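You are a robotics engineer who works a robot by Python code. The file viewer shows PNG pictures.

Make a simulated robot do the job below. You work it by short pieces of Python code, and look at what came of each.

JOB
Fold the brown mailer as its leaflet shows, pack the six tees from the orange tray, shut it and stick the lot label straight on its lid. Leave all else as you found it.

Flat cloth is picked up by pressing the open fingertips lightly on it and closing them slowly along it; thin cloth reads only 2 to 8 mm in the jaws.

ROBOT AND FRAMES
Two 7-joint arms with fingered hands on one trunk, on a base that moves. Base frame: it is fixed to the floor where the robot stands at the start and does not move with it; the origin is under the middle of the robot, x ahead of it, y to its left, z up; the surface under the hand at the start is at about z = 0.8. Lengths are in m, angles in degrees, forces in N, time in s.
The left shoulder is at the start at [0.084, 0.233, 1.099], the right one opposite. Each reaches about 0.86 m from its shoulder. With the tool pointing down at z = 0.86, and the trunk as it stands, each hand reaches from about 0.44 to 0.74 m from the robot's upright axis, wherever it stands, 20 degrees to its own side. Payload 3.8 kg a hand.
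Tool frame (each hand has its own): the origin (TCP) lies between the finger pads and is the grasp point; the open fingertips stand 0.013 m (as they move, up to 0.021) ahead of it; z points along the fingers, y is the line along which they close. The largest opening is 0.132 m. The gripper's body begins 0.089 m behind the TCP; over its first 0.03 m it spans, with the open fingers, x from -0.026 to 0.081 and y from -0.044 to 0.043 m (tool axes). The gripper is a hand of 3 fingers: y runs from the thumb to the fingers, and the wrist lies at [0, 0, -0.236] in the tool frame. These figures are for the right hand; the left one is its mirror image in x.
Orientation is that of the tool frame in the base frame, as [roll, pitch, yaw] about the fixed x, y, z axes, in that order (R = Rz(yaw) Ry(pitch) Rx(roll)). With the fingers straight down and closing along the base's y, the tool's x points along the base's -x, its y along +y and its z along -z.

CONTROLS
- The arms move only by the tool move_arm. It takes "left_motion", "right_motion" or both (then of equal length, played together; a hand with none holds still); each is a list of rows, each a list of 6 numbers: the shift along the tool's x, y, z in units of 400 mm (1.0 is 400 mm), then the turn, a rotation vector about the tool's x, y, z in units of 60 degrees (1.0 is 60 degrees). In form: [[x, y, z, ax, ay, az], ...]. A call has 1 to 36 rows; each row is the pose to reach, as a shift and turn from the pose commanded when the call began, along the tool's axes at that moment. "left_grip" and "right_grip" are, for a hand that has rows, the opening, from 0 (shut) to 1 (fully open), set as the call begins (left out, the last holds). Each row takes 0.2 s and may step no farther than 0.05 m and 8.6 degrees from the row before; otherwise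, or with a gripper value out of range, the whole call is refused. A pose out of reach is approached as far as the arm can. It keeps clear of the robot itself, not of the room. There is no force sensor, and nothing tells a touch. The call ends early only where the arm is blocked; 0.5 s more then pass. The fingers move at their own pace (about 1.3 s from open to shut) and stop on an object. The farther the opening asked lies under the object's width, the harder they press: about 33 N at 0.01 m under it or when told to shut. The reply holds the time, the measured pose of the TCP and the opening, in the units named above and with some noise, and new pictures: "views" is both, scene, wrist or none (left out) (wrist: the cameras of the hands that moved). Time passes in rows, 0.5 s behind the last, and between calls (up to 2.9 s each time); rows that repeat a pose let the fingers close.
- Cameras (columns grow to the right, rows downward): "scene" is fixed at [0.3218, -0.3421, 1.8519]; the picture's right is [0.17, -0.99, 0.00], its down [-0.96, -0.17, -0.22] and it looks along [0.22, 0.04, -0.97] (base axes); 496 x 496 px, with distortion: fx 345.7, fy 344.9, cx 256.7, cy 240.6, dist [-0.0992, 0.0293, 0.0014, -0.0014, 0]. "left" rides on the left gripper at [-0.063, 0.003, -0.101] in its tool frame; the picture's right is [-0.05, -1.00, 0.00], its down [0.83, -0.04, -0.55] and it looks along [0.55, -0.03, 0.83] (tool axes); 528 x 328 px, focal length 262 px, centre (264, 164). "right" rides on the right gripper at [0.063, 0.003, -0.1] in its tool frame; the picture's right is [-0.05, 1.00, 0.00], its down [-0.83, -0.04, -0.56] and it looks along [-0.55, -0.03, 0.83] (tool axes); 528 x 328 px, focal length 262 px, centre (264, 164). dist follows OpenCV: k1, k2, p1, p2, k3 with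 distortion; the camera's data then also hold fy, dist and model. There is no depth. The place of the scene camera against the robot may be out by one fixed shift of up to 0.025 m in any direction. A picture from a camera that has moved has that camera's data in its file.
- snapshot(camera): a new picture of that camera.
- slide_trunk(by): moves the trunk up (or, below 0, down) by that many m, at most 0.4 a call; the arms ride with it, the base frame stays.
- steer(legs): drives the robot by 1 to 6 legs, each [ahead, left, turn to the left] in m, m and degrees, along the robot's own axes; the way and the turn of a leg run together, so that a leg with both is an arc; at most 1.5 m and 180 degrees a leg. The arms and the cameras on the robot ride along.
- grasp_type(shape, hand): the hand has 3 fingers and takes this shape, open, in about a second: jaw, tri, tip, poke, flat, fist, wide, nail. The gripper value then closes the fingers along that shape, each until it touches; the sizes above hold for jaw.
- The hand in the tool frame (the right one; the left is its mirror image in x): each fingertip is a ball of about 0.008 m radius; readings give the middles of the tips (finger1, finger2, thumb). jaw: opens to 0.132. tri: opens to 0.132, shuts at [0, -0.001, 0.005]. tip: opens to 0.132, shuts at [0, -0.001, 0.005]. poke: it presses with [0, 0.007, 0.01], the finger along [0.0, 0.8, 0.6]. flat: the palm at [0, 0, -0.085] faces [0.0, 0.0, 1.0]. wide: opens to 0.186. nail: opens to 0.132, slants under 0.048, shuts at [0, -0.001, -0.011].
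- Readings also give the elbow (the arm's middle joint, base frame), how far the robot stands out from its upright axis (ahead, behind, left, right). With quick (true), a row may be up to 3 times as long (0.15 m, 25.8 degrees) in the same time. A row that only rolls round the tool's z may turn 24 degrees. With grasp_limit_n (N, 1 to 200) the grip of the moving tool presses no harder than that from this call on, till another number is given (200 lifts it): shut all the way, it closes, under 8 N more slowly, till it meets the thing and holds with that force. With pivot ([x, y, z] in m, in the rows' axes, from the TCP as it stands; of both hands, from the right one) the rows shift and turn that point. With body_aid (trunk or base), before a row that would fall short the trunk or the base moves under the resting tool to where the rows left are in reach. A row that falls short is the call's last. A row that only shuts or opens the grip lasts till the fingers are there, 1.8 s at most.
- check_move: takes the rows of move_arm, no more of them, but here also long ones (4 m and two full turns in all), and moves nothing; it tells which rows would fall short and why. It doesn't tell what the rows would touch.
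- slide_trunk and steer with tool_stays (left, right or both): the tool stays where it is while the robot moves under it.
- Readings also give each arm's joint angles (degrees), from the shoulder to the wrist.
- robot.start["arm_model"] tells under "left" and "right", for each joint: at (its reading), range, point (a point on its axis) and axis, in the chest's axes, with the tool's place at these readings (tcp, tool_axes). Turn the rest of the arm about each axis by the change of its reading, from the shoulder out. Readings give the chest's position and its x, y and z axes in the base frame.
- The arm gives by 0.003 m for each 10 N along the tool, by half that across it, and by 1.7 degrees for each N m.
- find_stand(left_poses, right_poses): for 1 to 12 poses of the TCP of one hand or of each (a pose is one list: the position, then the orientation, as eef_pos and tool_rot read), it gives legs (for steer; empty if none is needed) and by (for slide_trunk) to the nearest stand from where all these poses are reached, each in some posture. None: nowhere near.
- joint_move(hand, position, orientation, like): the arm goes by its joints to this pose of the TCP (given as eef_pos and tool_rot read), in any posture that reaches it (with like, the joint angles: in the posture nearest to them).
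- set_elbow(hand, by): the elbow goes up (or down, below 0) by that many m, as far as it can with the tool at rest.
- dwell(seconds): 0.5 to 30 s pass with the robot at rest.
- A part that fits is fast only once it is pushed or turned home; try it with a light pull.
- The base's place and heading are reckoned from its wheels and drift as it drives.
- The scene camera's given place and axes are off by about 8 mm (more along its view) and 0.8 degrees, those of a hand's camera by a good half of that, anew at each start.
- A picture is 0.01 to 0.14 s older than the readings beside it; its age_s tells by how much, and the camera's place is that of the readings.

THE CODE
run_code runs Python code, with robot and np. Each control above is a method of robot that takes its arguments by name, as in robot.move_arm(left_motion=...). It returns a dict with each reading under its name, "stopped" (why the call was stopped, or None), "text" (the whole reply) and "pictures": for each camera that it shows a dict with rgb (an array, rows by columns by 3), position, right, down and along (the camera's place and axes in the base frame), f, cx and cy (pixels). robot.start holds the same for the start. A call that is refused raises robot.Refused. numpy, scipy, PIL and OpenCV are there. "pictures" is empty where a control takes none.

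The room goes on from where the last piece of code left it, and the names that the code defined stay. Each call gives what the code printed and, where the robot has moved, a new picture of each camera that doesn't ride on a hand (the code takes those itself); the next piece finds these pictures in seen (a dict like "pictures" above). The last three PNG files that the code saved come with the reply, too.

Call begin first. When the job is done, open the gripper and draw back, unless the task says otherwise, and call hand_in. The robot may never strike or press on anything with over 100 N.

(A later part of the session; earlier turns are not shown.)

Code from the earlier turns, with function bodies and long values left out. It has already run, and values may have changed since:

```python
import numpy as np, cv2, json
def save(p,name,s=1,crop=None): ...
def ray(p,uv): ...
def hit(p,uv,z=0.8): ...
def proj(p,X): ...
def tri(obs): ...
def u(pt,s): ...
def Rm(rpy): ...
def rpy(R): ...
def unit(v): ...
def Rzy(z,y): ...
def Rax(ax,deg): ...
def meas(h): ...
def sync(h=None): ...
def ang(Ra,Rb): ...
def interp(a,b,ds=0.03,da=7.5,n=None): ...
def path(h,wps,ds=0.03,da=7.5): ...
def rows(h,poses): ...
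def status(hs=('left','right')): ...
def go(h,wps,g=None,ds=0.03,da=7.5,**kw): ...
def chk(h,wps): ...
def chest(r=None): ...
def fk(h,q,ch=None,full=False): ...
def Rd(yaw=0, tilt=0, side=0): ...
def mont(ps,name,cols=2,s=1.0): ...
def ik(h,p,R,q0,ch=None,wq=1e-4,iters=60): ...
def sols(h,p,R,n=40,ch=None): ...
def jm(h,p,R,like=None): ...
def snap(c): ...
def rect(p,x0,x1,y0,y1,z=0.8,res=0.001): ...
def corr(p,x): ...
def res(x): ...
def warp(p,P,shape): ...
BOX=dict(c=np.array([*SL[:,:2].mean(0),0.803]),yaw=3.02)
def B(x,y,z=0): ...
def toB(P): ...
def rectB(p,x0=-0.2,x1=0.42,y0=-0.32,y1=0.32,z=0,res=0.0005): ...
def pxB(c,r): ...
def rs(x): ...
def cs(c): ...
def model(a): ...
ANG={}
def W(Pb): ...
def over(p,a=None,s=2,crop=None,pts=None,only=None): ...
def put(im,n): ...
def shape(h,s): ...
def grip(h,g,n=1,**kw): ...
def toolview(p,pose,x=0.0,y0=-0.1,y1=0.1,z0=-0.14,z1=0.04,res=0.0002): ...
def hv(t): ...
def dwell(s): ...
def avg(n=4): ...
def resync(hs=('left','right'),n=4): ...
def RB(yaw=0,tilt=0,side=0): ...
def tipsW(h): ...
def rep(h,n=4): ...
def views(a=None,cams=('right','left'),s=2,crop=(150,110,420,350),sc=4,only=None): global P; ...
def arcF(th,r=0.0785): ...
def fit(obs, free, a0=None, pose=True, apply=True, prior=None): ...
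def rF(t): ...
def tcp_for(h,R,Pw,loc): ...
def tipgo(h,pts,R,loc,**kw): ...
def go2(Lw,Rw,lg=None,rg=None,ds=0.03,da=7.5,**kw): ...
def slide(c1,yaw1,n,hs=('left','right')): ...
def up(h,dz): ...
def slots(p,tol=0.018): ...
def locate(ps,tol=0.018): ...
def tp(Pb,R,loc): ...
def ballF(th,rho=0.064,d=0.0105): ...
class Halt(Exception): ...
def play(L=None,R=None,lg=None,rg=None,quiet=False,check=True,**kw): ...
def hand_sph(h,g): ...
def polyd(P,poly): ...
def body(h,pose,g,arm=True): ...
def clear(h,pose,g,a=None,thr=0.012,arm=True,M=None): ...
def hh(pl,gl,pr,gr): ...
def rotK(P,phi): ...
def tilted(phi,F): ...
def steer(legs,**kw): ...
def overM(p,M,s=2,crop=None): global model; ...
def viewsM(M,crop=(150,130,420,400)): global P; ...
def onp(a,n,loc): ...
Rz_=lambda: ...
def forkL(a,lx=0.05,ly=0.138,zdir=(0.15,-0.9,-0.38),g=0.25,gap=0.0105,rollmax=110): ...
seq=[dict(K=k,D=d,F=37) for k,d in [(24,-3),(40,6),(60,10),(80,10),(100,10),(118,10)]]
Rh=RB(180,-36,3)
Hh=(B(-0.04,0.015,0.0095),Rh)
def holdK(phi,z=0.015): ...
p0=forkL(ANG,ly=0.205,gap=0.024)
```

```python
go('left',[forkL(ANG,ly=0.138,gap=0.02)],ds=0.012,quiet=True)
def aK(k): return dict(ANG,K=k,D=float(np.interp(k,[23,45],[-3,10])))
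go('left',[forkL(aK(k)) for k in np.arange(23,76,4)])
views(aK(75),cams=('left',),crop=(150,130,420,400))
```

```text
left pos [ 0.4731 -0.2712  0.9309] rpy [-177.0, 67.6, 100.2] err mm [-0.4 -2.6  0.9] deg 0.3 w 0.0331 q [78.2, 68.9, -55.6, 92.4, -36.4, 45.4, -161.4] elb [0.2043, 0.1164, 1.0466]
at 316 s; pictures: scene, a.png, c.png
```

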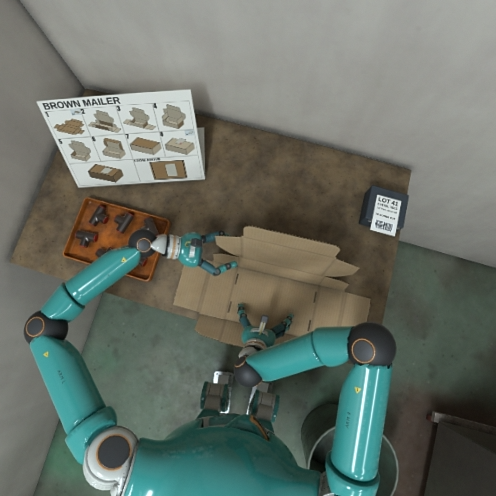

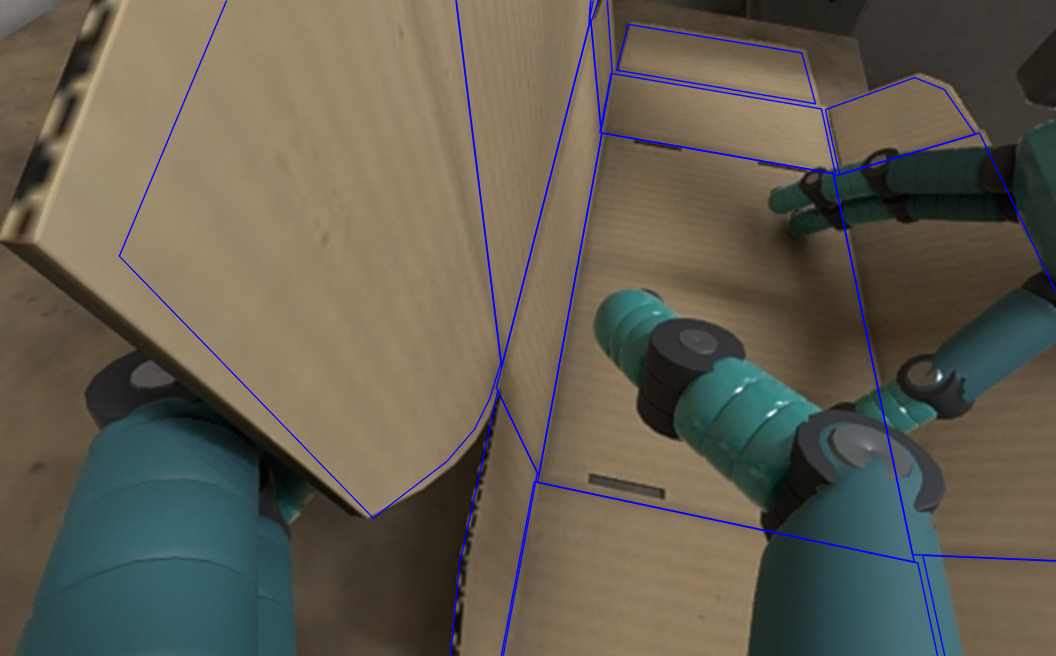

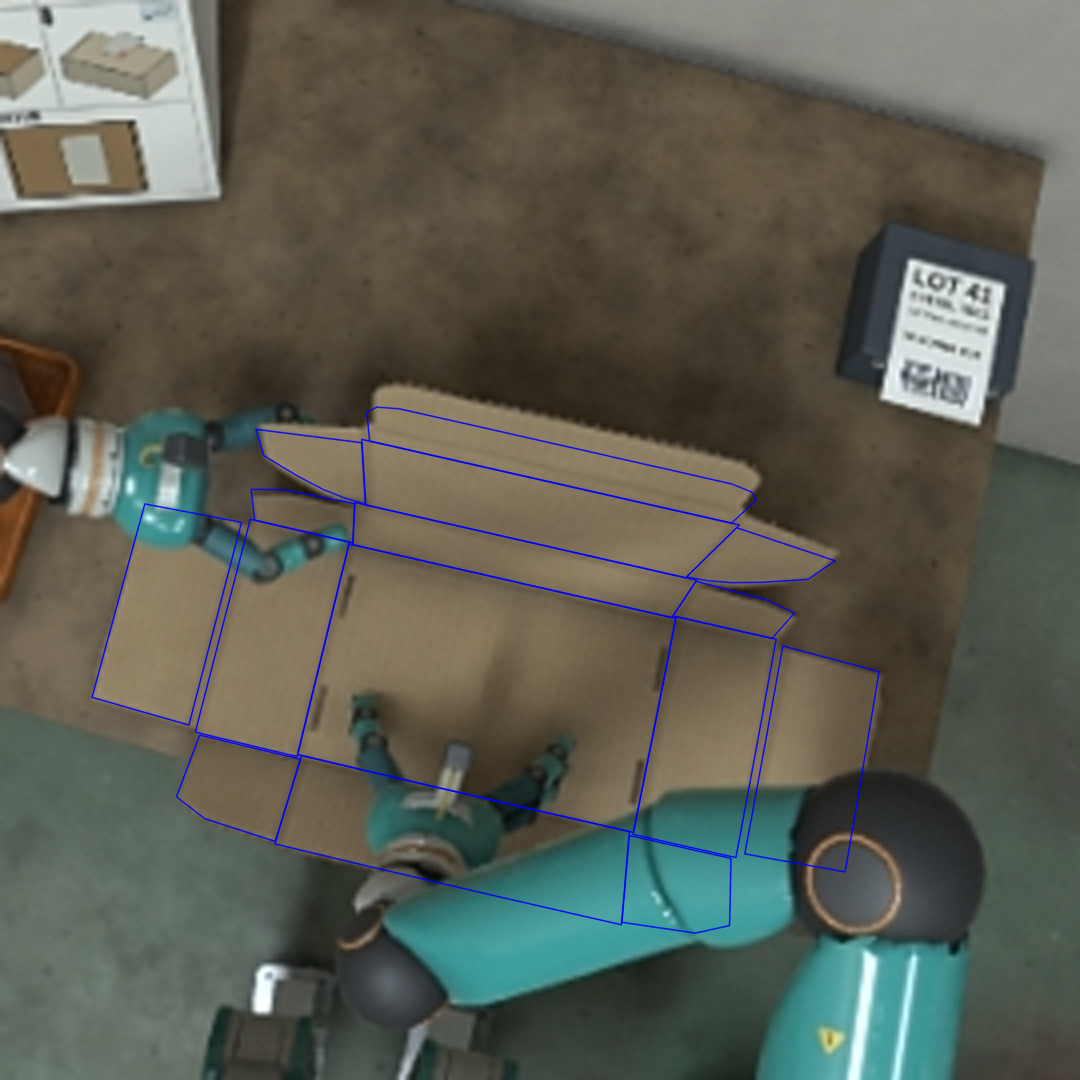

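```python
def aK(k): return dict(ANG,K=k,D=8)
go('left',[forkL(aK(k),rollmax=100) for k in np.arange(79,113,3)])
views(aK(112),cams=('left',),crop=(150,130,420,400));Pa=P
put(over(P['left'],aK(112)),'b.png')
go('left',[forkL(dict(ANG,K=k,D=d),gap=gp,rollmax=100) for k,d,gp in [(106,6,.011),(100,4,.013),(94,2,.016),(88,0,.02),(85,0,.024)]])
p=cs('left');q=cs('scene');put(over(p,dict(ANG,K=85,D=0)),'a.png');mont([over(Pa['scene'],aK(112),3,(180,200,400,380)),over(q,dict(ANG,K=85,D=0),3,(180,200,400,380))],'c.png')
```

```text
left pos [ 0.3924 -0.2639  0.9216] rpy [152.4, 64.2, 66.8] err mm [-1.1 -1.2  0.4] deg 0.3 w 0.0329 q [58.4, 72.5, -36.4, 111.0, -50.9, 42.9, -162.9] elb [0.1415, 0.1487, 1.0105]
left pos [ 0.4741 -0.2698  0.932 ] rpy [-177.2, 67.2, 99.8] err mm [ 0.6 -1.2  0.8] deg 0.2 w 0.0325 q [70.4, 63.6, -41.0, 91.9, -49.6, 51.7, -152.6] elb [0.1984, 0.1088, 1.0073]
at 320 s; pictures: scene, b.png, a.png, c.png
```

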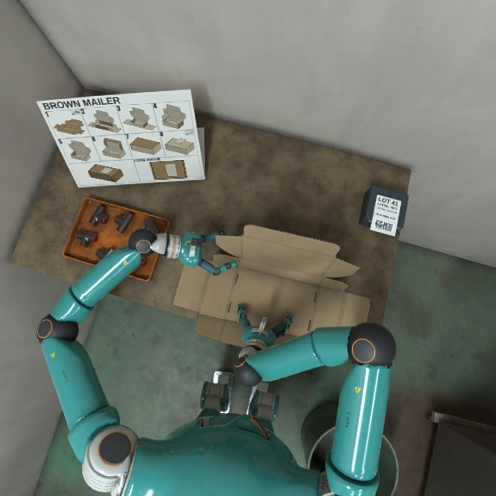

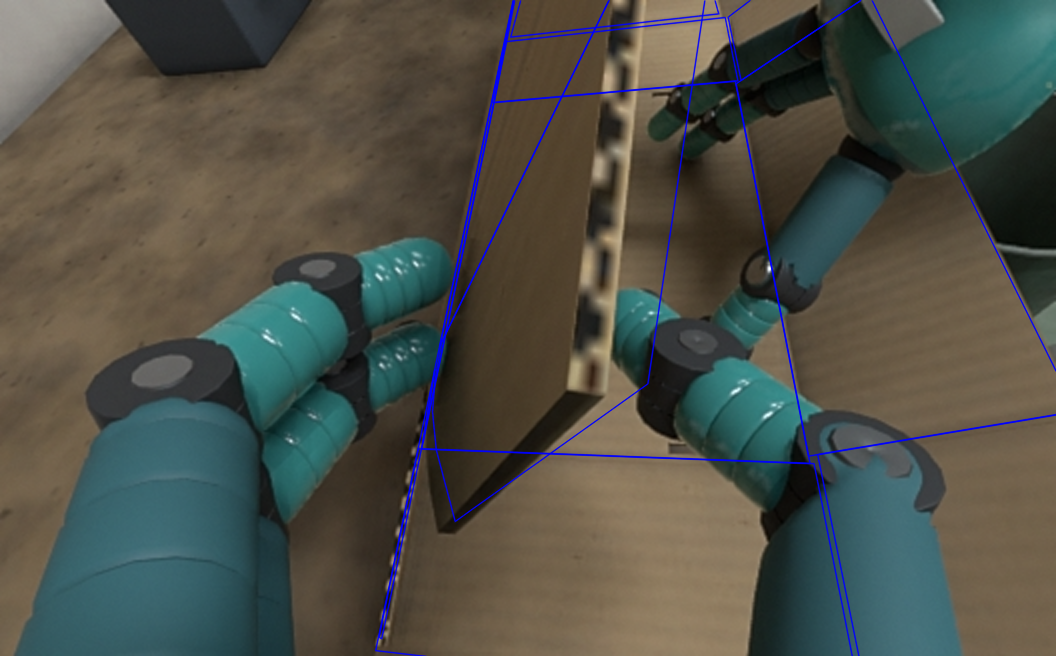

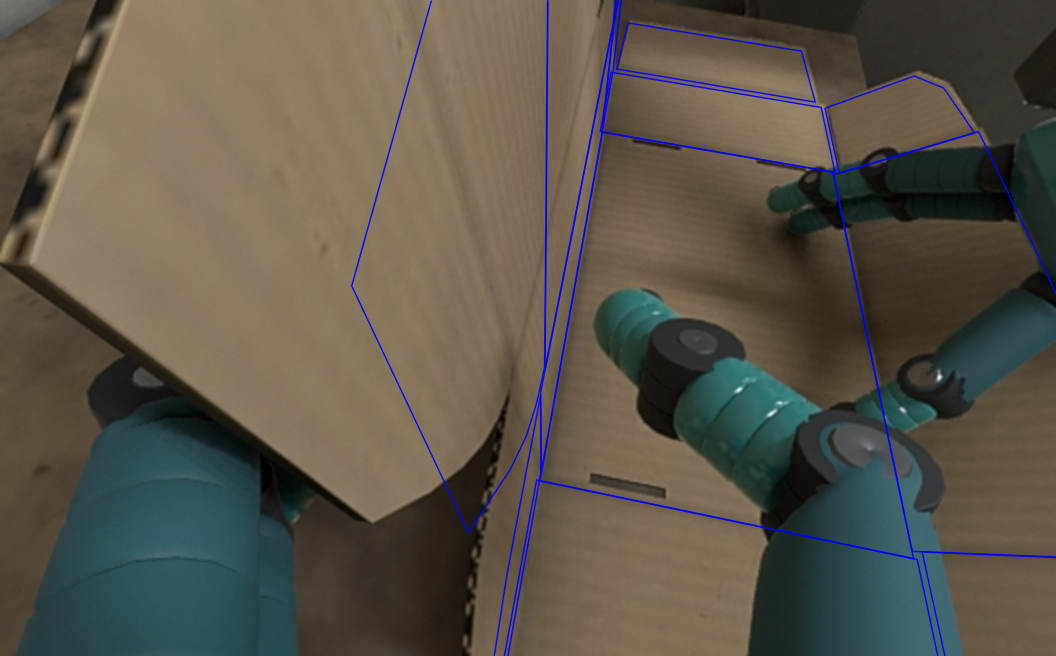

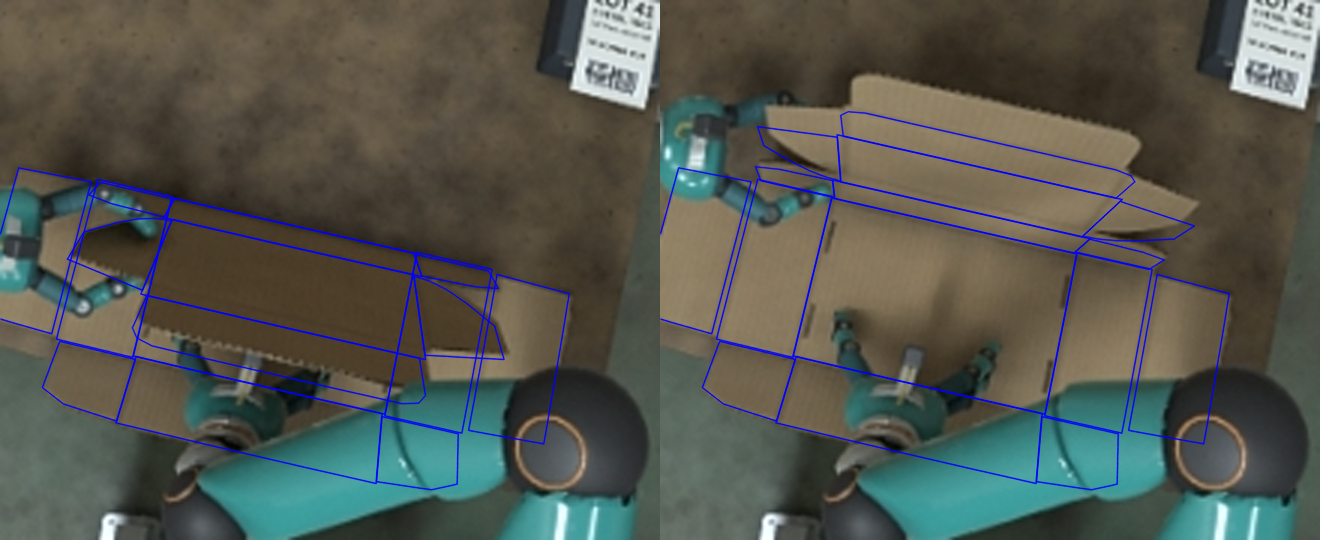

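```python
go('left',[forkL(dict(ANG,K=k,D=0),gap=0.024,rollmax=100) for k in (80,75,72)],quiet=True)
views(dict(ANG,K=73,D=0),cams=('left',),crop=(150,130,420,400))
```

```text
at 321 s; pictures: scene, a.png, c.png
```

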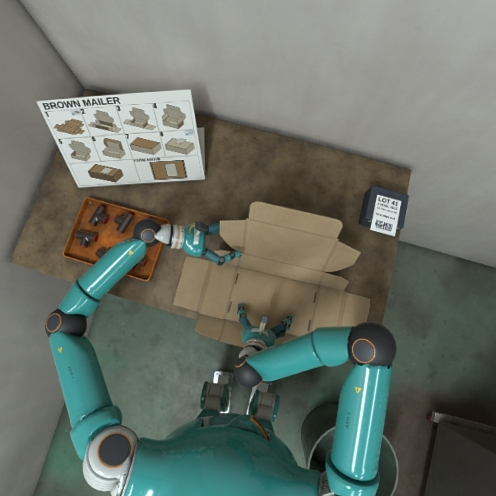

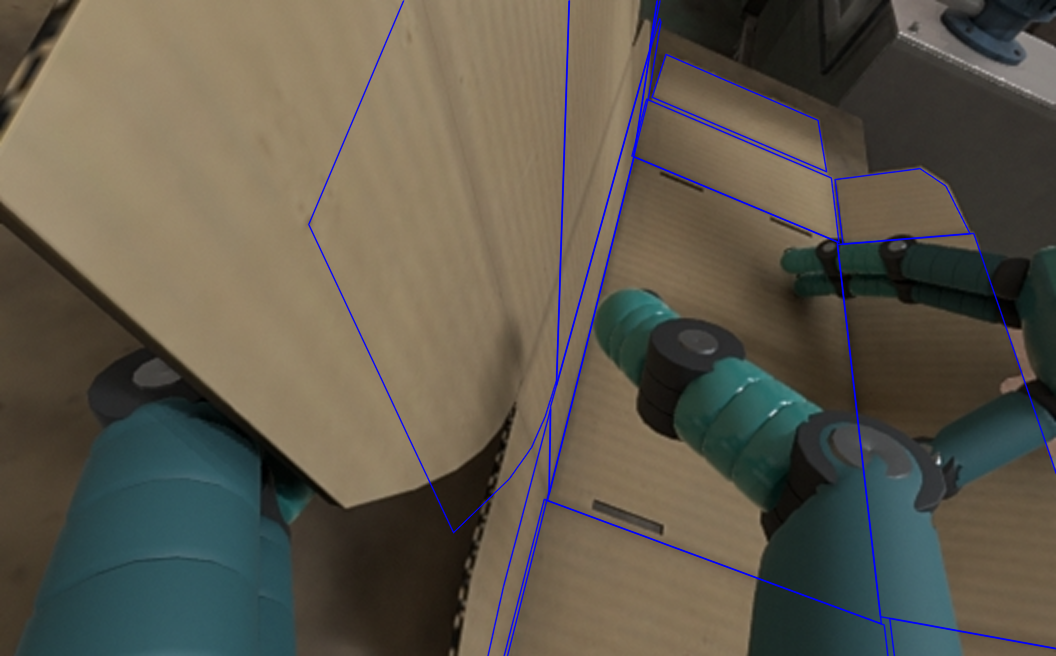

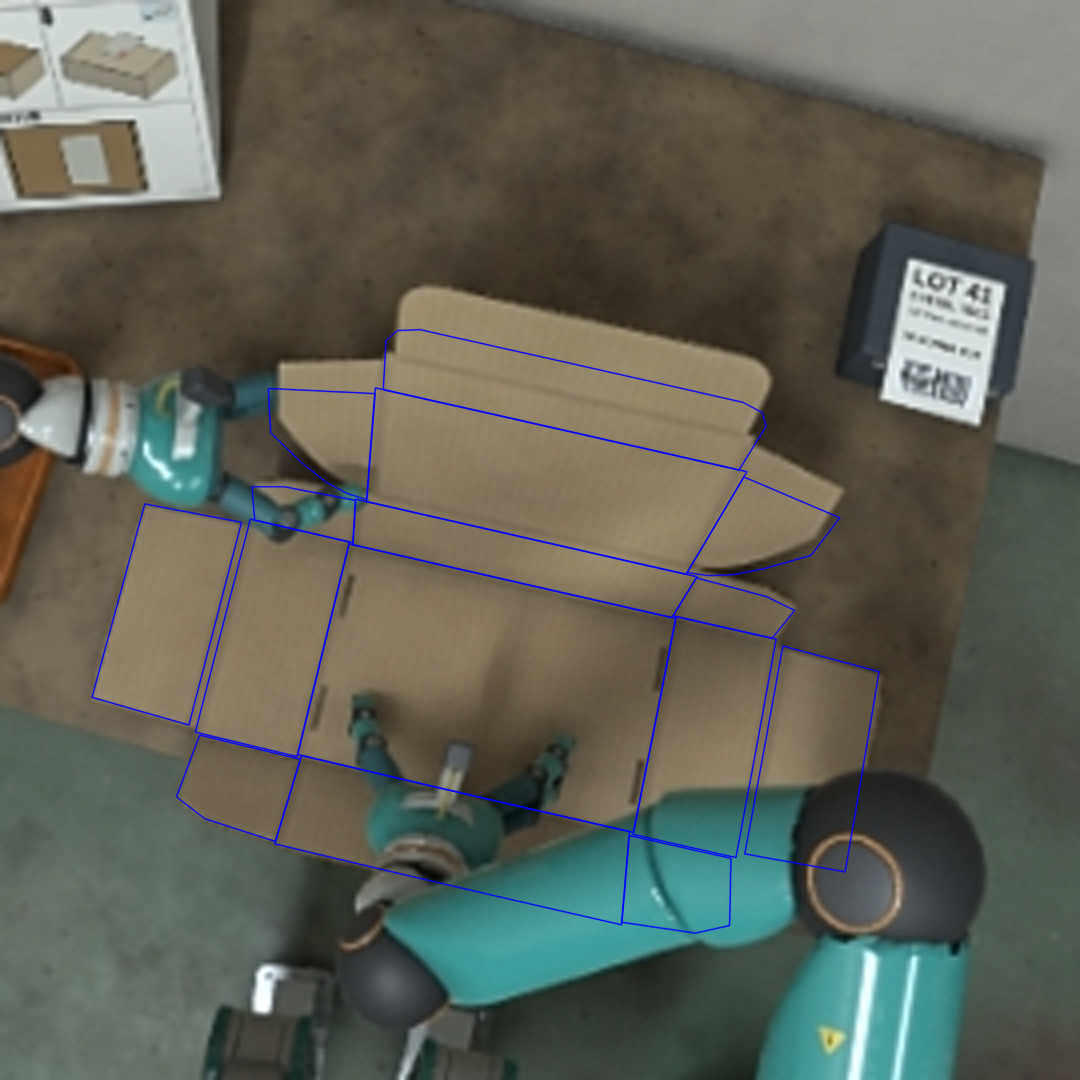

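```python
go('left',[forkL(dict(ANG,K=k,D=0),gap=0.024,rollmax=100) for k in (68,64,60)],quiet=True)
views(dict(ANG,K=60,D=0),cams=('left',),crop=(150,130,420,400))
```

```text
at 322 s; pictures: scene, a.png, c.png
```

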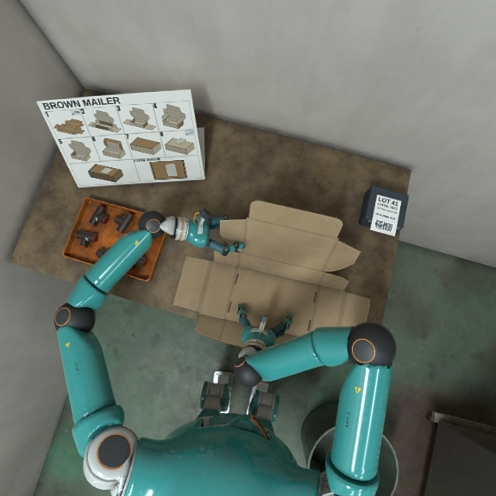

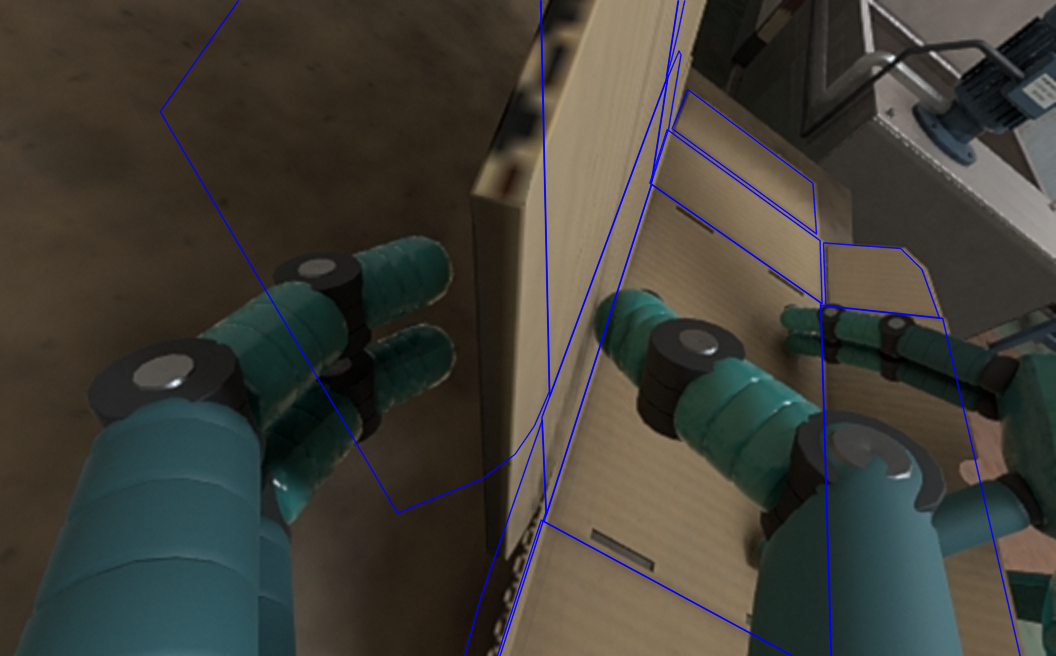

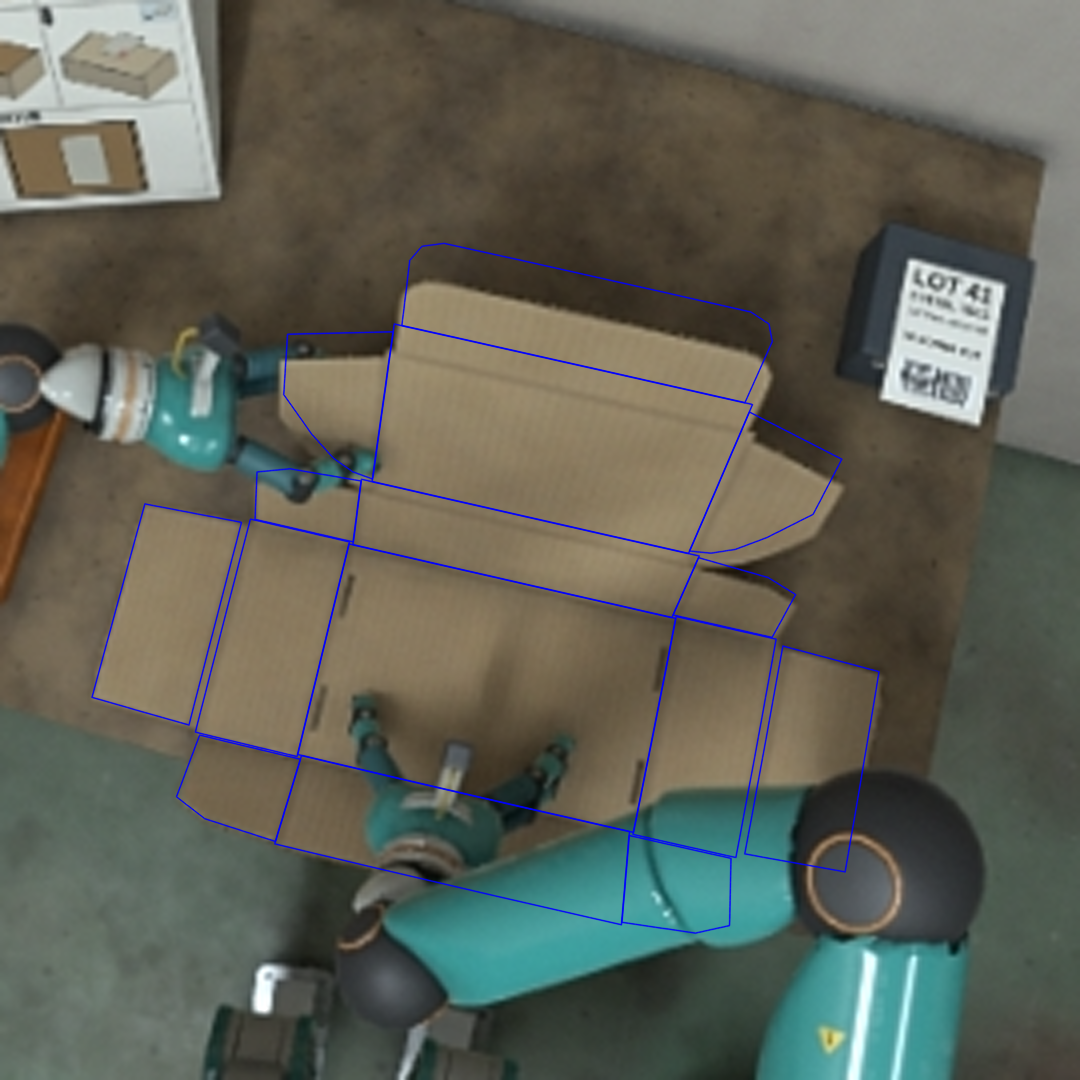

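```python
from scipy.ndimage import map_coordinates, gaussian_filter
from scipy.optimize import minimize
def prep(p):
    if 'gx' in p: return
    im=p['rgb'].astype('f4');g=np.log(gaussian_filter(im.mean(2),0.7)+10)
    p['gy'],p['gx']=np.gradient(g)
    teal=(im[...,1]>im[...,0]+14)&(im[...,2]>im[...,0]+10)
    p['bad']=cv2.dilate(teal.astype('u1'),np.ones((5,5) if p['cam']=='scene' else (13,13)))
def pj(p,X):
    Q=X-p['position'];z=Q@p['along'];a=Q@p['right']/z;b=Q@p['down']/z
    if 'dist' in p:
        k1,k2,p1,p2,k3=p['dist'];r2=a*a+b*b;f=1+k1*r2+k2*r2*r2
        a,b=a*f+2*p1*a*b+p2*(r2+2*a*a),b*f+p1*(r2+2*b*b)+2*p2*a*b
    return np.c_[a*p['f']+p['cx'],b*p.get('fy',p['f'])+p['cy']],z
def visible(M,p,X,own):
    c=toB(p['position']);ok=np.ones(len(X),bool)
    for n,poly in M.items():
        if n[0]=='_' or n==own: continue
        nn=unit(np.cross(poly[1]-poly[0],poly[2]-poly[0]));d=X-c;t=((poly[0]-c)@nn)/(d@nn+1e-12)
        Q=c+d*t[:,None];sg=np.array([np.cross(poly[(i+1)%len(poly)]-poly[i],Q-poly[i])@nn for i in range(len(poly))])
        ok&=~(((sg>0).all(0)|(sg<0).all(0))&(t>0)&((1-t)*np.linalg.norm(d,axis=1)>0.004))
    return ok
def score(a,ps,panels):
    M=model(a);s=0
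    for n in panels:
        poly=M[n];R=M['_'+n][0];poly=poly-R[:,2]*0.001;X=[];D=[]
        for i in range(len(poly)):
            e=poly[(i+1)%len(poly)]-poly[i];k=max(1,int(round(np.linalg.norm(a0len[n][i])/0.008)))
            X.append(poly[i]+e*((np.arange(k)+.5)/k)[:,None]);D.append(np.tile(unit(e),(k,1)))
        X=np.concatenate(X);D=np.concatenate(D)
        for p in ps:
            uv,z=pj(p,W(X));uv2,_=pj(p,W(X+D*0.002));t=uv2-uv;t/=np.linalg.norm(t,axis=1,keepdims=True)+1e-9
            H,Wd=p['gx'].shape;ok=(z>0.02)&(uv[:,0]>1)&(uv[:,0]<Wd-2)&(uv[:,1]>1)&(uv[:,1]<H-2)&visible(M,p,X,n)
            if not ok.any():continue
            uv=uv[ok];t=t[ok];co=[uv[:,1],uv[:,0]]
            gx=map_coordinates(p['gx'],co,order=1);gy=map_coordinates(p['gy'],co,order=1);bad=p['bad'][uv[:,1].astype(int),uv[:,0].astype(int)]
            v=np.clip(abs(gx*t[:,1]-gy*t[:,0])-0.5*abs(gx*t[:,0]+gy*t[:,1]),0,0.2)
            s+=(np.sqrt(v+0.004)-0.09)[bad==0].sum()
    return s
a0len={n:[v[(i+1)%len(v)]-v[i] for i in range(len(v))] for n,v in model({}).items() if n[0]!='_'}
KIDS={'F':['F'],'K':['K'],'D':['D','Dl','Dr','T'],'Sl':['Sl'],'Sr':['Sr']}
def auto(ps,keys,rng=12,step=1.0,show=True):
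    for p in ps: prep(p)
    for k in keys:
        v0=ANG.get(k,0);vs=v0+np.arange(-rng,rng+.01,step);pn=KIDS.get(k,[k])
        sc=np.array([score(dict(ANG,**{k:v}),ps,pn) for v in vs]);i=int(np.argmax(sc));ANG[k]=float(vs[i])
        if show: print(k,ANG[k],'score %.1f median %.1f'%(sc[i],np.median(sc)),end=' | ')
    print()
ANG.update(K=68,D=-2);auto([P['scene'],P['left']],['F','K','D','Dl','T'])
Hr=(B(0.0,-0.24,0.0075),RB(90,15))
seq=[dict(ANG,K=k,D=6,Dl=3) for k in (80,100,112,124,136)]
for rm in (100,115):
  for a in seq:
    p=forkL(a,rollmax=rm);print(a['K'],clear('left',p,0.25,a),clear('right',Hr,.85,a,0.02))
  print(chk('left',[forkL(a,rollmax=rm) for a in seq]))
print(chk('right',[(B(-0.05,0.015,0.1),RB(180,-25)),(B(-0.05,-0.22,0.12),RB(110,10)),(Hr[0]+[0,0,0.03],Hr[1]),Hr]))
```

```text
F 41.0 score 10.0 median 6.6 | K 70.0 score 17.2 median 7.1 | D -6.0 score 47.6 median 23.2 | Dl -1.0 score 9.6 median 5.2 | T 5.0 score 17.4 median 7.3 | 
80 {'D': (10, 'f3'), 'Dl': (1, 'f3')} {'Sr': (13, 'f3'), 'Ir': (-8, 'f3'), 'table': (-5, 'f3')}
100 {'D': (11, 'f3'), 'Dl': (0, 'f3')} {'Sr': (13, 'f3'), 'Ir': (-8, 'f3'), 'table': (-5, 'f3')}
112 {'D': (12, 'f3'), 'Dl': (-2, 'f3')} {'Sr': (13, 'f3'), 'Ir': (-8, 'f3'), 'table': (-5, 'f3')}
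124 {'Dl': (-4, 'f3')} {'Sr': (13, 'f3'), 'Ir': (-8, 'f3'), 'table': (-5, 'f3')}
136 {'Dl': (-5, 'f3')} {'Sr': (13, 'f3'), 'Ir': (-8, 'f3'), 'table': (-5, 'f3')}
every row is in reach
left fingertips at the last pose, as now bent (base frame): [[0.371, -0.271, 0.907], [0.375, -0.261, 0.886], [0.325, -0.266, 0.887]]
80 {'D': (10, 'f3'), 'Dl': (1, 'f3')} {'Sr': (13, 'f3'), 'Ir': (-8, 'f3'), 'table': (-5, 'f3')}
100 {'D': (10, 'f3'), 'Dl': (1, 'f3')} {'Sr': (13, 'f3'), 'Ir': (-8, 'f3'), 'table': (-5, 'f3')}
112 {'D': (11, 'f3'), 'Dl': (1, 'f3')} {'Sr': (13, 'f3'), 'Ir': (-8, 'f3'), 'table': (-5, 'f3')}
124 {'D': (12, 'f3'), 'Dl': (-1, 'f3')} {'Sr': (13, 'f3'), 'Ir': (-8, 'f3'), 'table': (-5, 'f3')}
136 {'Dl': (-3, 'f3')} {'Sr': (13, 'f3'), 'Ir': (-8, 'f3'), 'table': (-5, 'f3')}
every row is in reach
left fingertips at the last pose, as now bent (base frame): [[0.368, -0.271, 0.906], [0.378, -0.261, 0.886], [0.328, -0.261, 0.876]]
every row is in reach
right fingertips at the last pose, as now bent (base frame): [[0.289, -0.651, 0.803], [0.291, -0.627, 0.808], [0.439, -0.646, 0.807]]
at 322 s; pictures: scene
```

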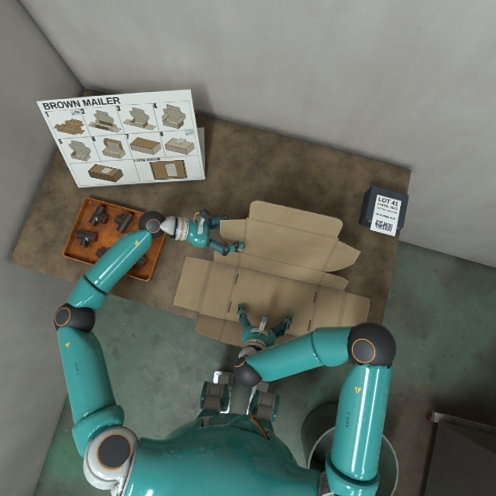

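```python
ANG.update(F=38,K=68,D=-2,Dl=0,T=0)
go('right',[up('right',0.012)],ds=0.005,quiet=True)
go('right',[(B(-0.05,0.015,0.1),RB(180,-25)),(B(-0.05,-0.22,0.12),RB(110,10)),(Hr[0]+[0,0,0.02],Hr[1])],g=0.88,quiet=True)
go('right',[(B(0,-0.24,0.0085),None)],ds=0.006,quiet=True);rep('right',2)
def aK(k): return dict(ANG,K=k,D=float(np.interp(k,[68,110],[-2,6])),Dl=float(np.interp(k,[68,110],[0,3])))
go('left',[forkL(aK(k),rollmax=115) for k in np.arange(64,113,4)])
views(aK(112),crop=(150,130,420,400))
```

```text
right cmd [-0.     -0.24    0.0085] meas [ 0.0007 -0.2403  0.0148] d [ 0.7 -0.3  6.3] rot [-0.8  0.4  0.2] tipsB [[-0.0673, -0.2503, 0.0082], [-0.0652, -0.2273, 0.0135], [0.068, -0.2393, 0.0096]]
left pos [ 0.3965 -0.2613  0.9181] rpy [132.8, 55.8, 44.2] err mm [-0.4 -0.8  1.4] deg 0.2 w 0.0335 q [51.4, 64.1, -23.9, 109.6, -61.5, 51.4, -170.7] elb [0.1358, 0.136, 0.9641]
at 333 s; pictures: scene, a.png, b.png, c.png
```

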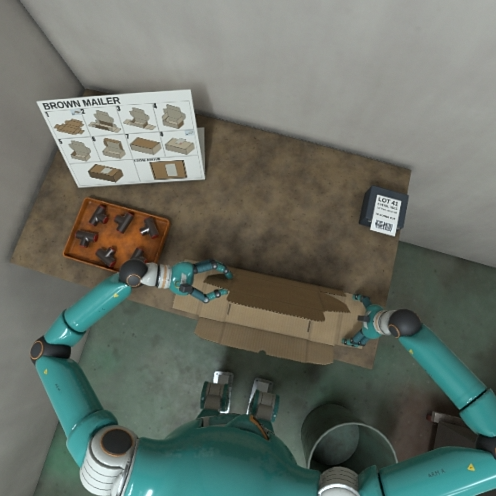

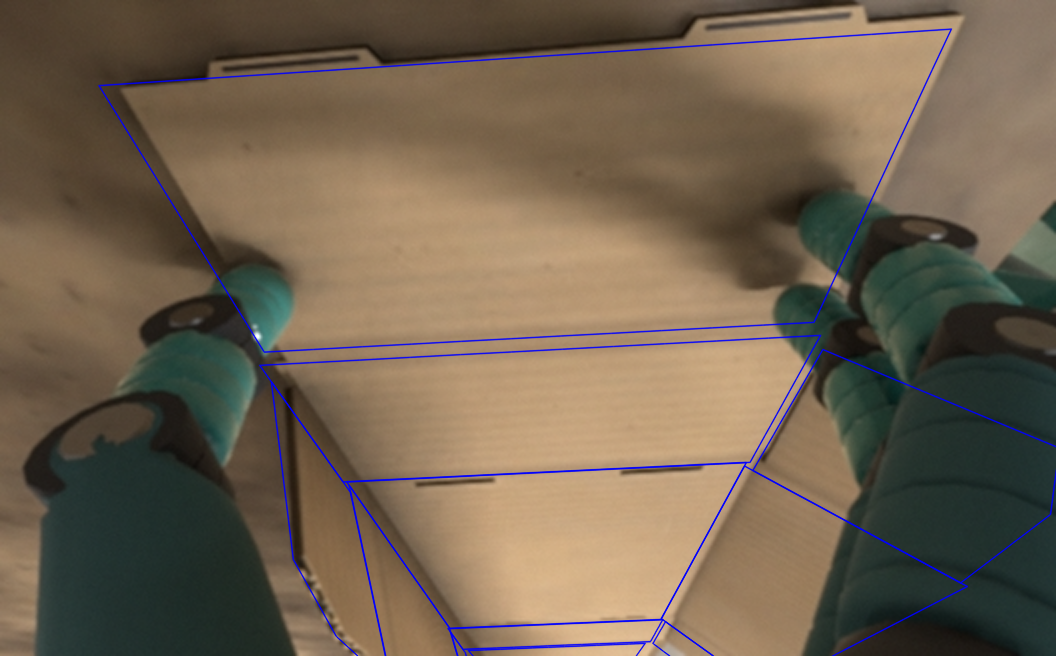

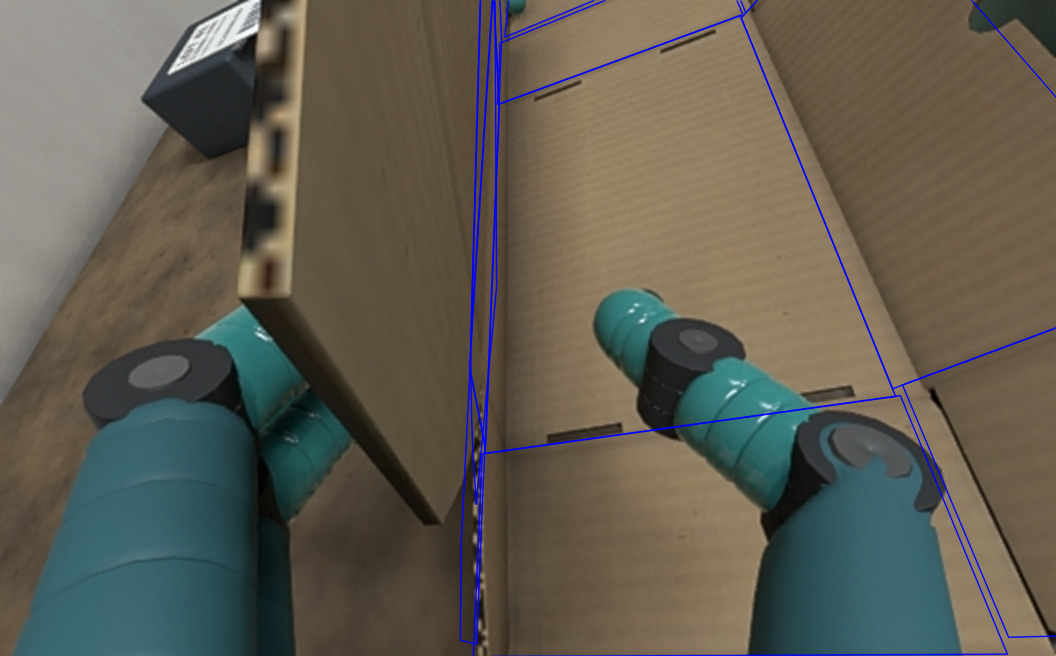

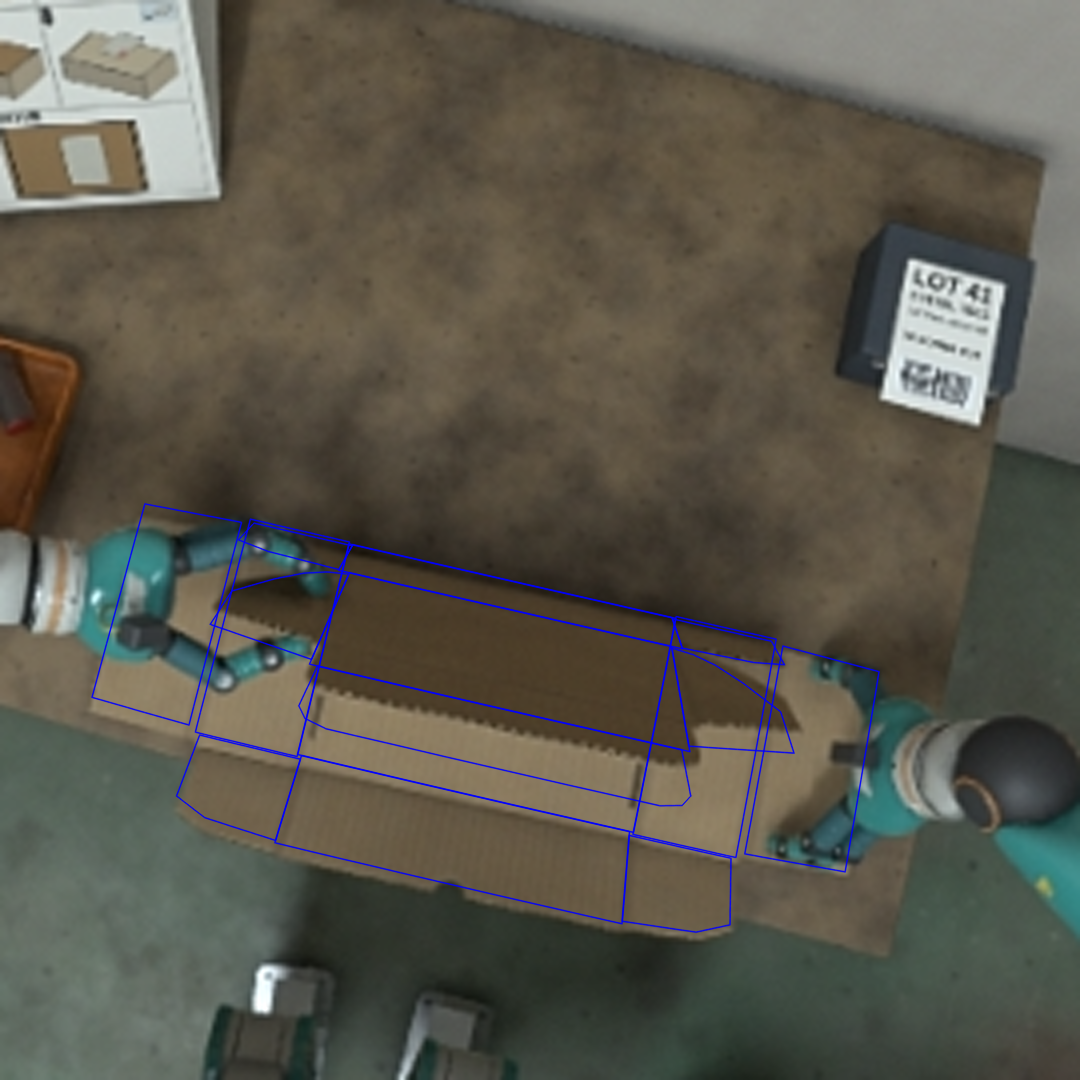

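```python
go('right',[up('right',-0.003)],quiet=True)
BOX['c']=BOX['c']+[-0.007,0,0];BOX['yaw']+=1.2
locate([cs('left'),cs('right')])
go('left',[forkL(aK(k),rollmax=108) for k in np.arange(108,125,3)])
locate([cs('left'),cs('right')])
views(aK(123),crop=(150,130,420,400))
```

```text
WARN right off by 0.0098
box [ 0.3686 -0.4009  0.803 ] -1.57 [2, 3, 1, 2, 3] res mm [0.5 1.1 0.9 1.4 0.7]
left pos [ 0.3636 -0.2583  0.9093] rpy [139.7, 60.0, 53.4] err mm [-0.4  0.5  0.9] deg 0.4 w 0.0326 q [45.4, 67.8, -22.8, 116.8, -61.7, 46.4, -163.8] elb [0.1106, 0.1485, 0.968]
box [ 0.3658 -0.402   0.803 ] -0.85 [2, 3] res mm [0.4 0.4]
at 335 s; pictures: scene, a.png, b.png, c.png
```

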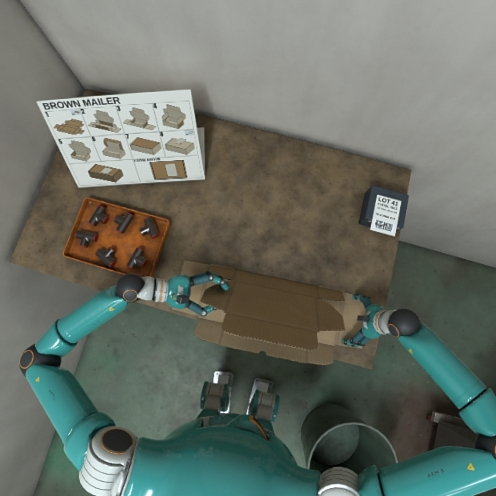

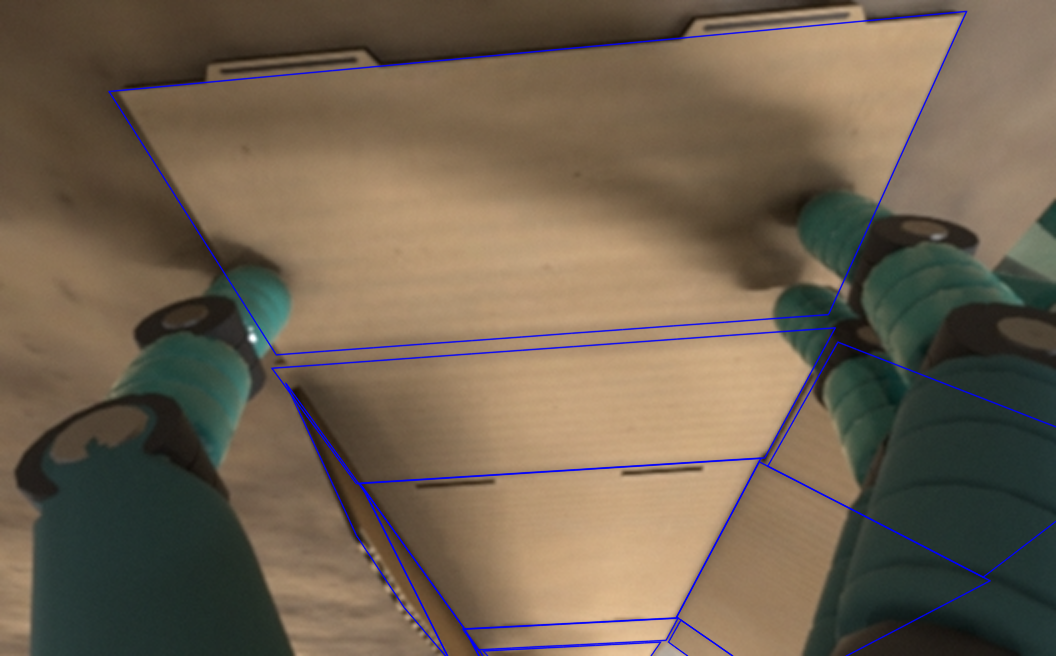

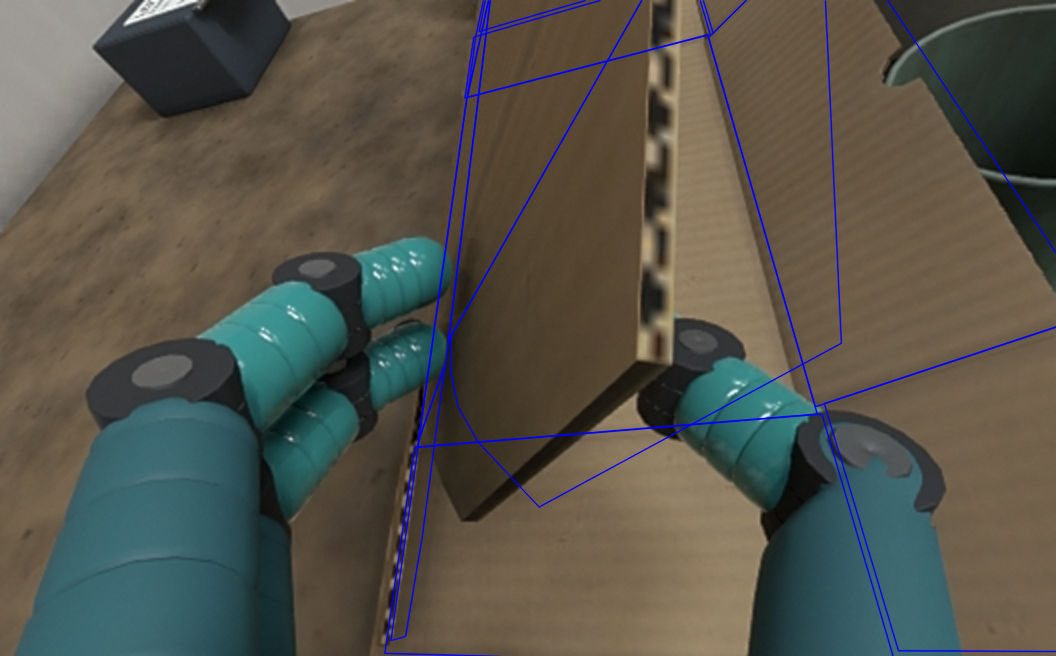

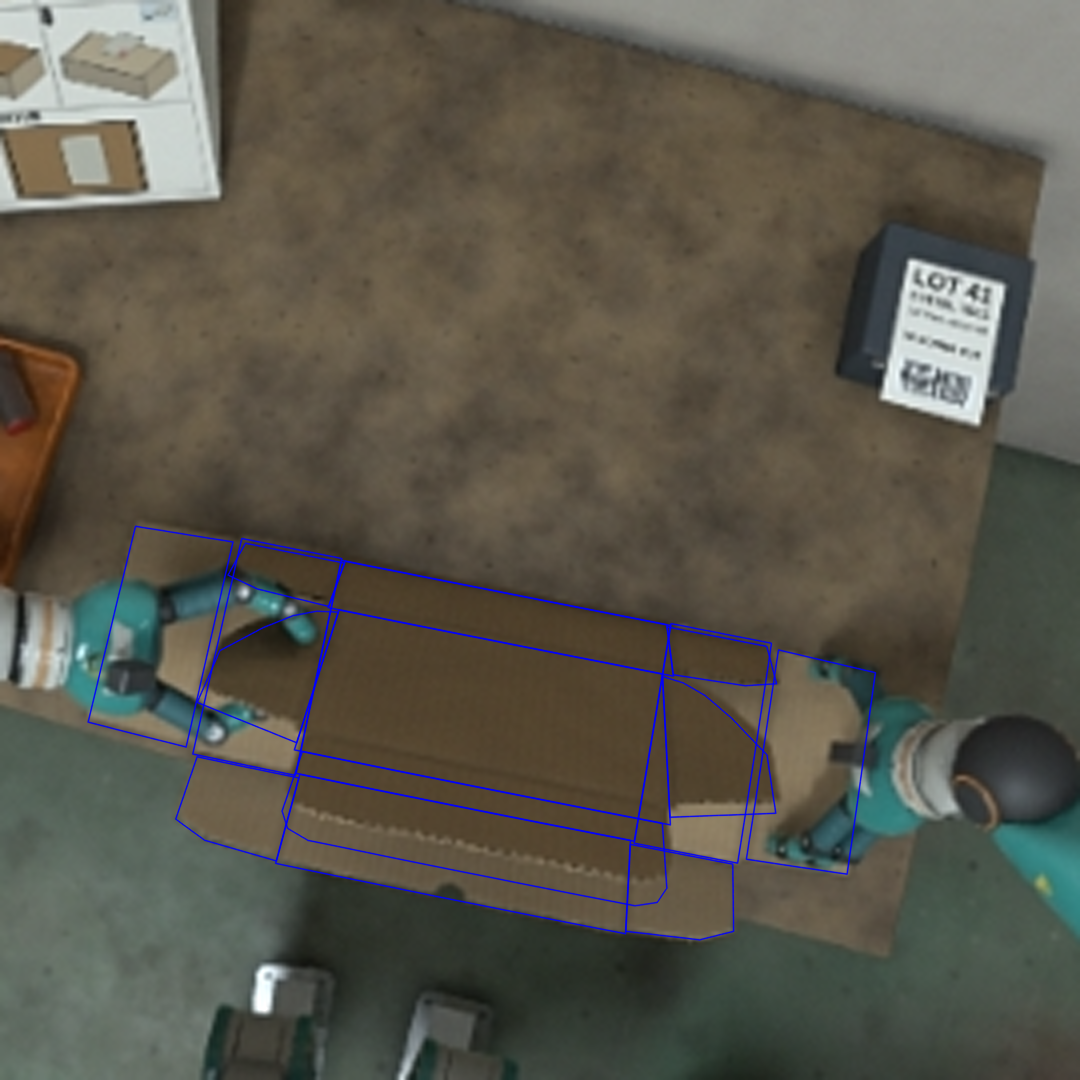

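```python
BOX['c']=np.array([0.3675,-0.4015,0.803]);BOX['yaw']=-1.3
def aK(k): return dict(ANG,K=k,D=float(np.interp(k,[85,125],[0,3])),Dl=float(np.interp(k,[85,125],[0,3])))
go('left',[forkL(aK(k),rollmax=108) for k in np.arange(126,135.1,3)],quiet=True)
Pa=cs('scene');Pr=cs('right');ANG.update(aK(135));auto([Pa,Pr],['K','D'],8)
im1=over(Pa,ANG,3,(180,200,400,380))
go('left',[forkL(aK(k),rollmax=108,gap=float(np.interp(k,[88,110],[.024,.0105]))) for k in np.arange(132,83,-4)])
ANG.update(aK(88));P={c:cs(c) for c in ('left','right','scene')};locate([P['left'],P['right']]);auto(list(P.values()),['K','D'],8)
mont([im1,over(P['scene'],ANG,3,(180,200,400,380))],'c.png');put(over(P['left'],ANG),'a.png');put(over(P['right'],ANG),'b.png')
```

```text
K 137.0 score 9.3 median 6.3 | D 0.0 score 26.1 median 11.8 | 
left pos [ 0.4633 -0.2657  0.9303] rpy [-174.8, 67.2, 103.8] err mm [-1.3 -0.2 -0.7] deg 0.2 w 0.0327 q [64.1, 61.3, -31.6, 95.6, -57.7, 54.0, -145.4] elb [0.1847, 0.1101, 0.9814]
box [ 0.3642 -0.4012  0.803 ] -0.33 [2, 3] res mm [0.3 0.3]
K 87.0 score 14.7 median 10.9 | D 4.225 score 29.2 median 15.8 |
at 339 s; pictures: scene, c.png, a.png, b.png
```

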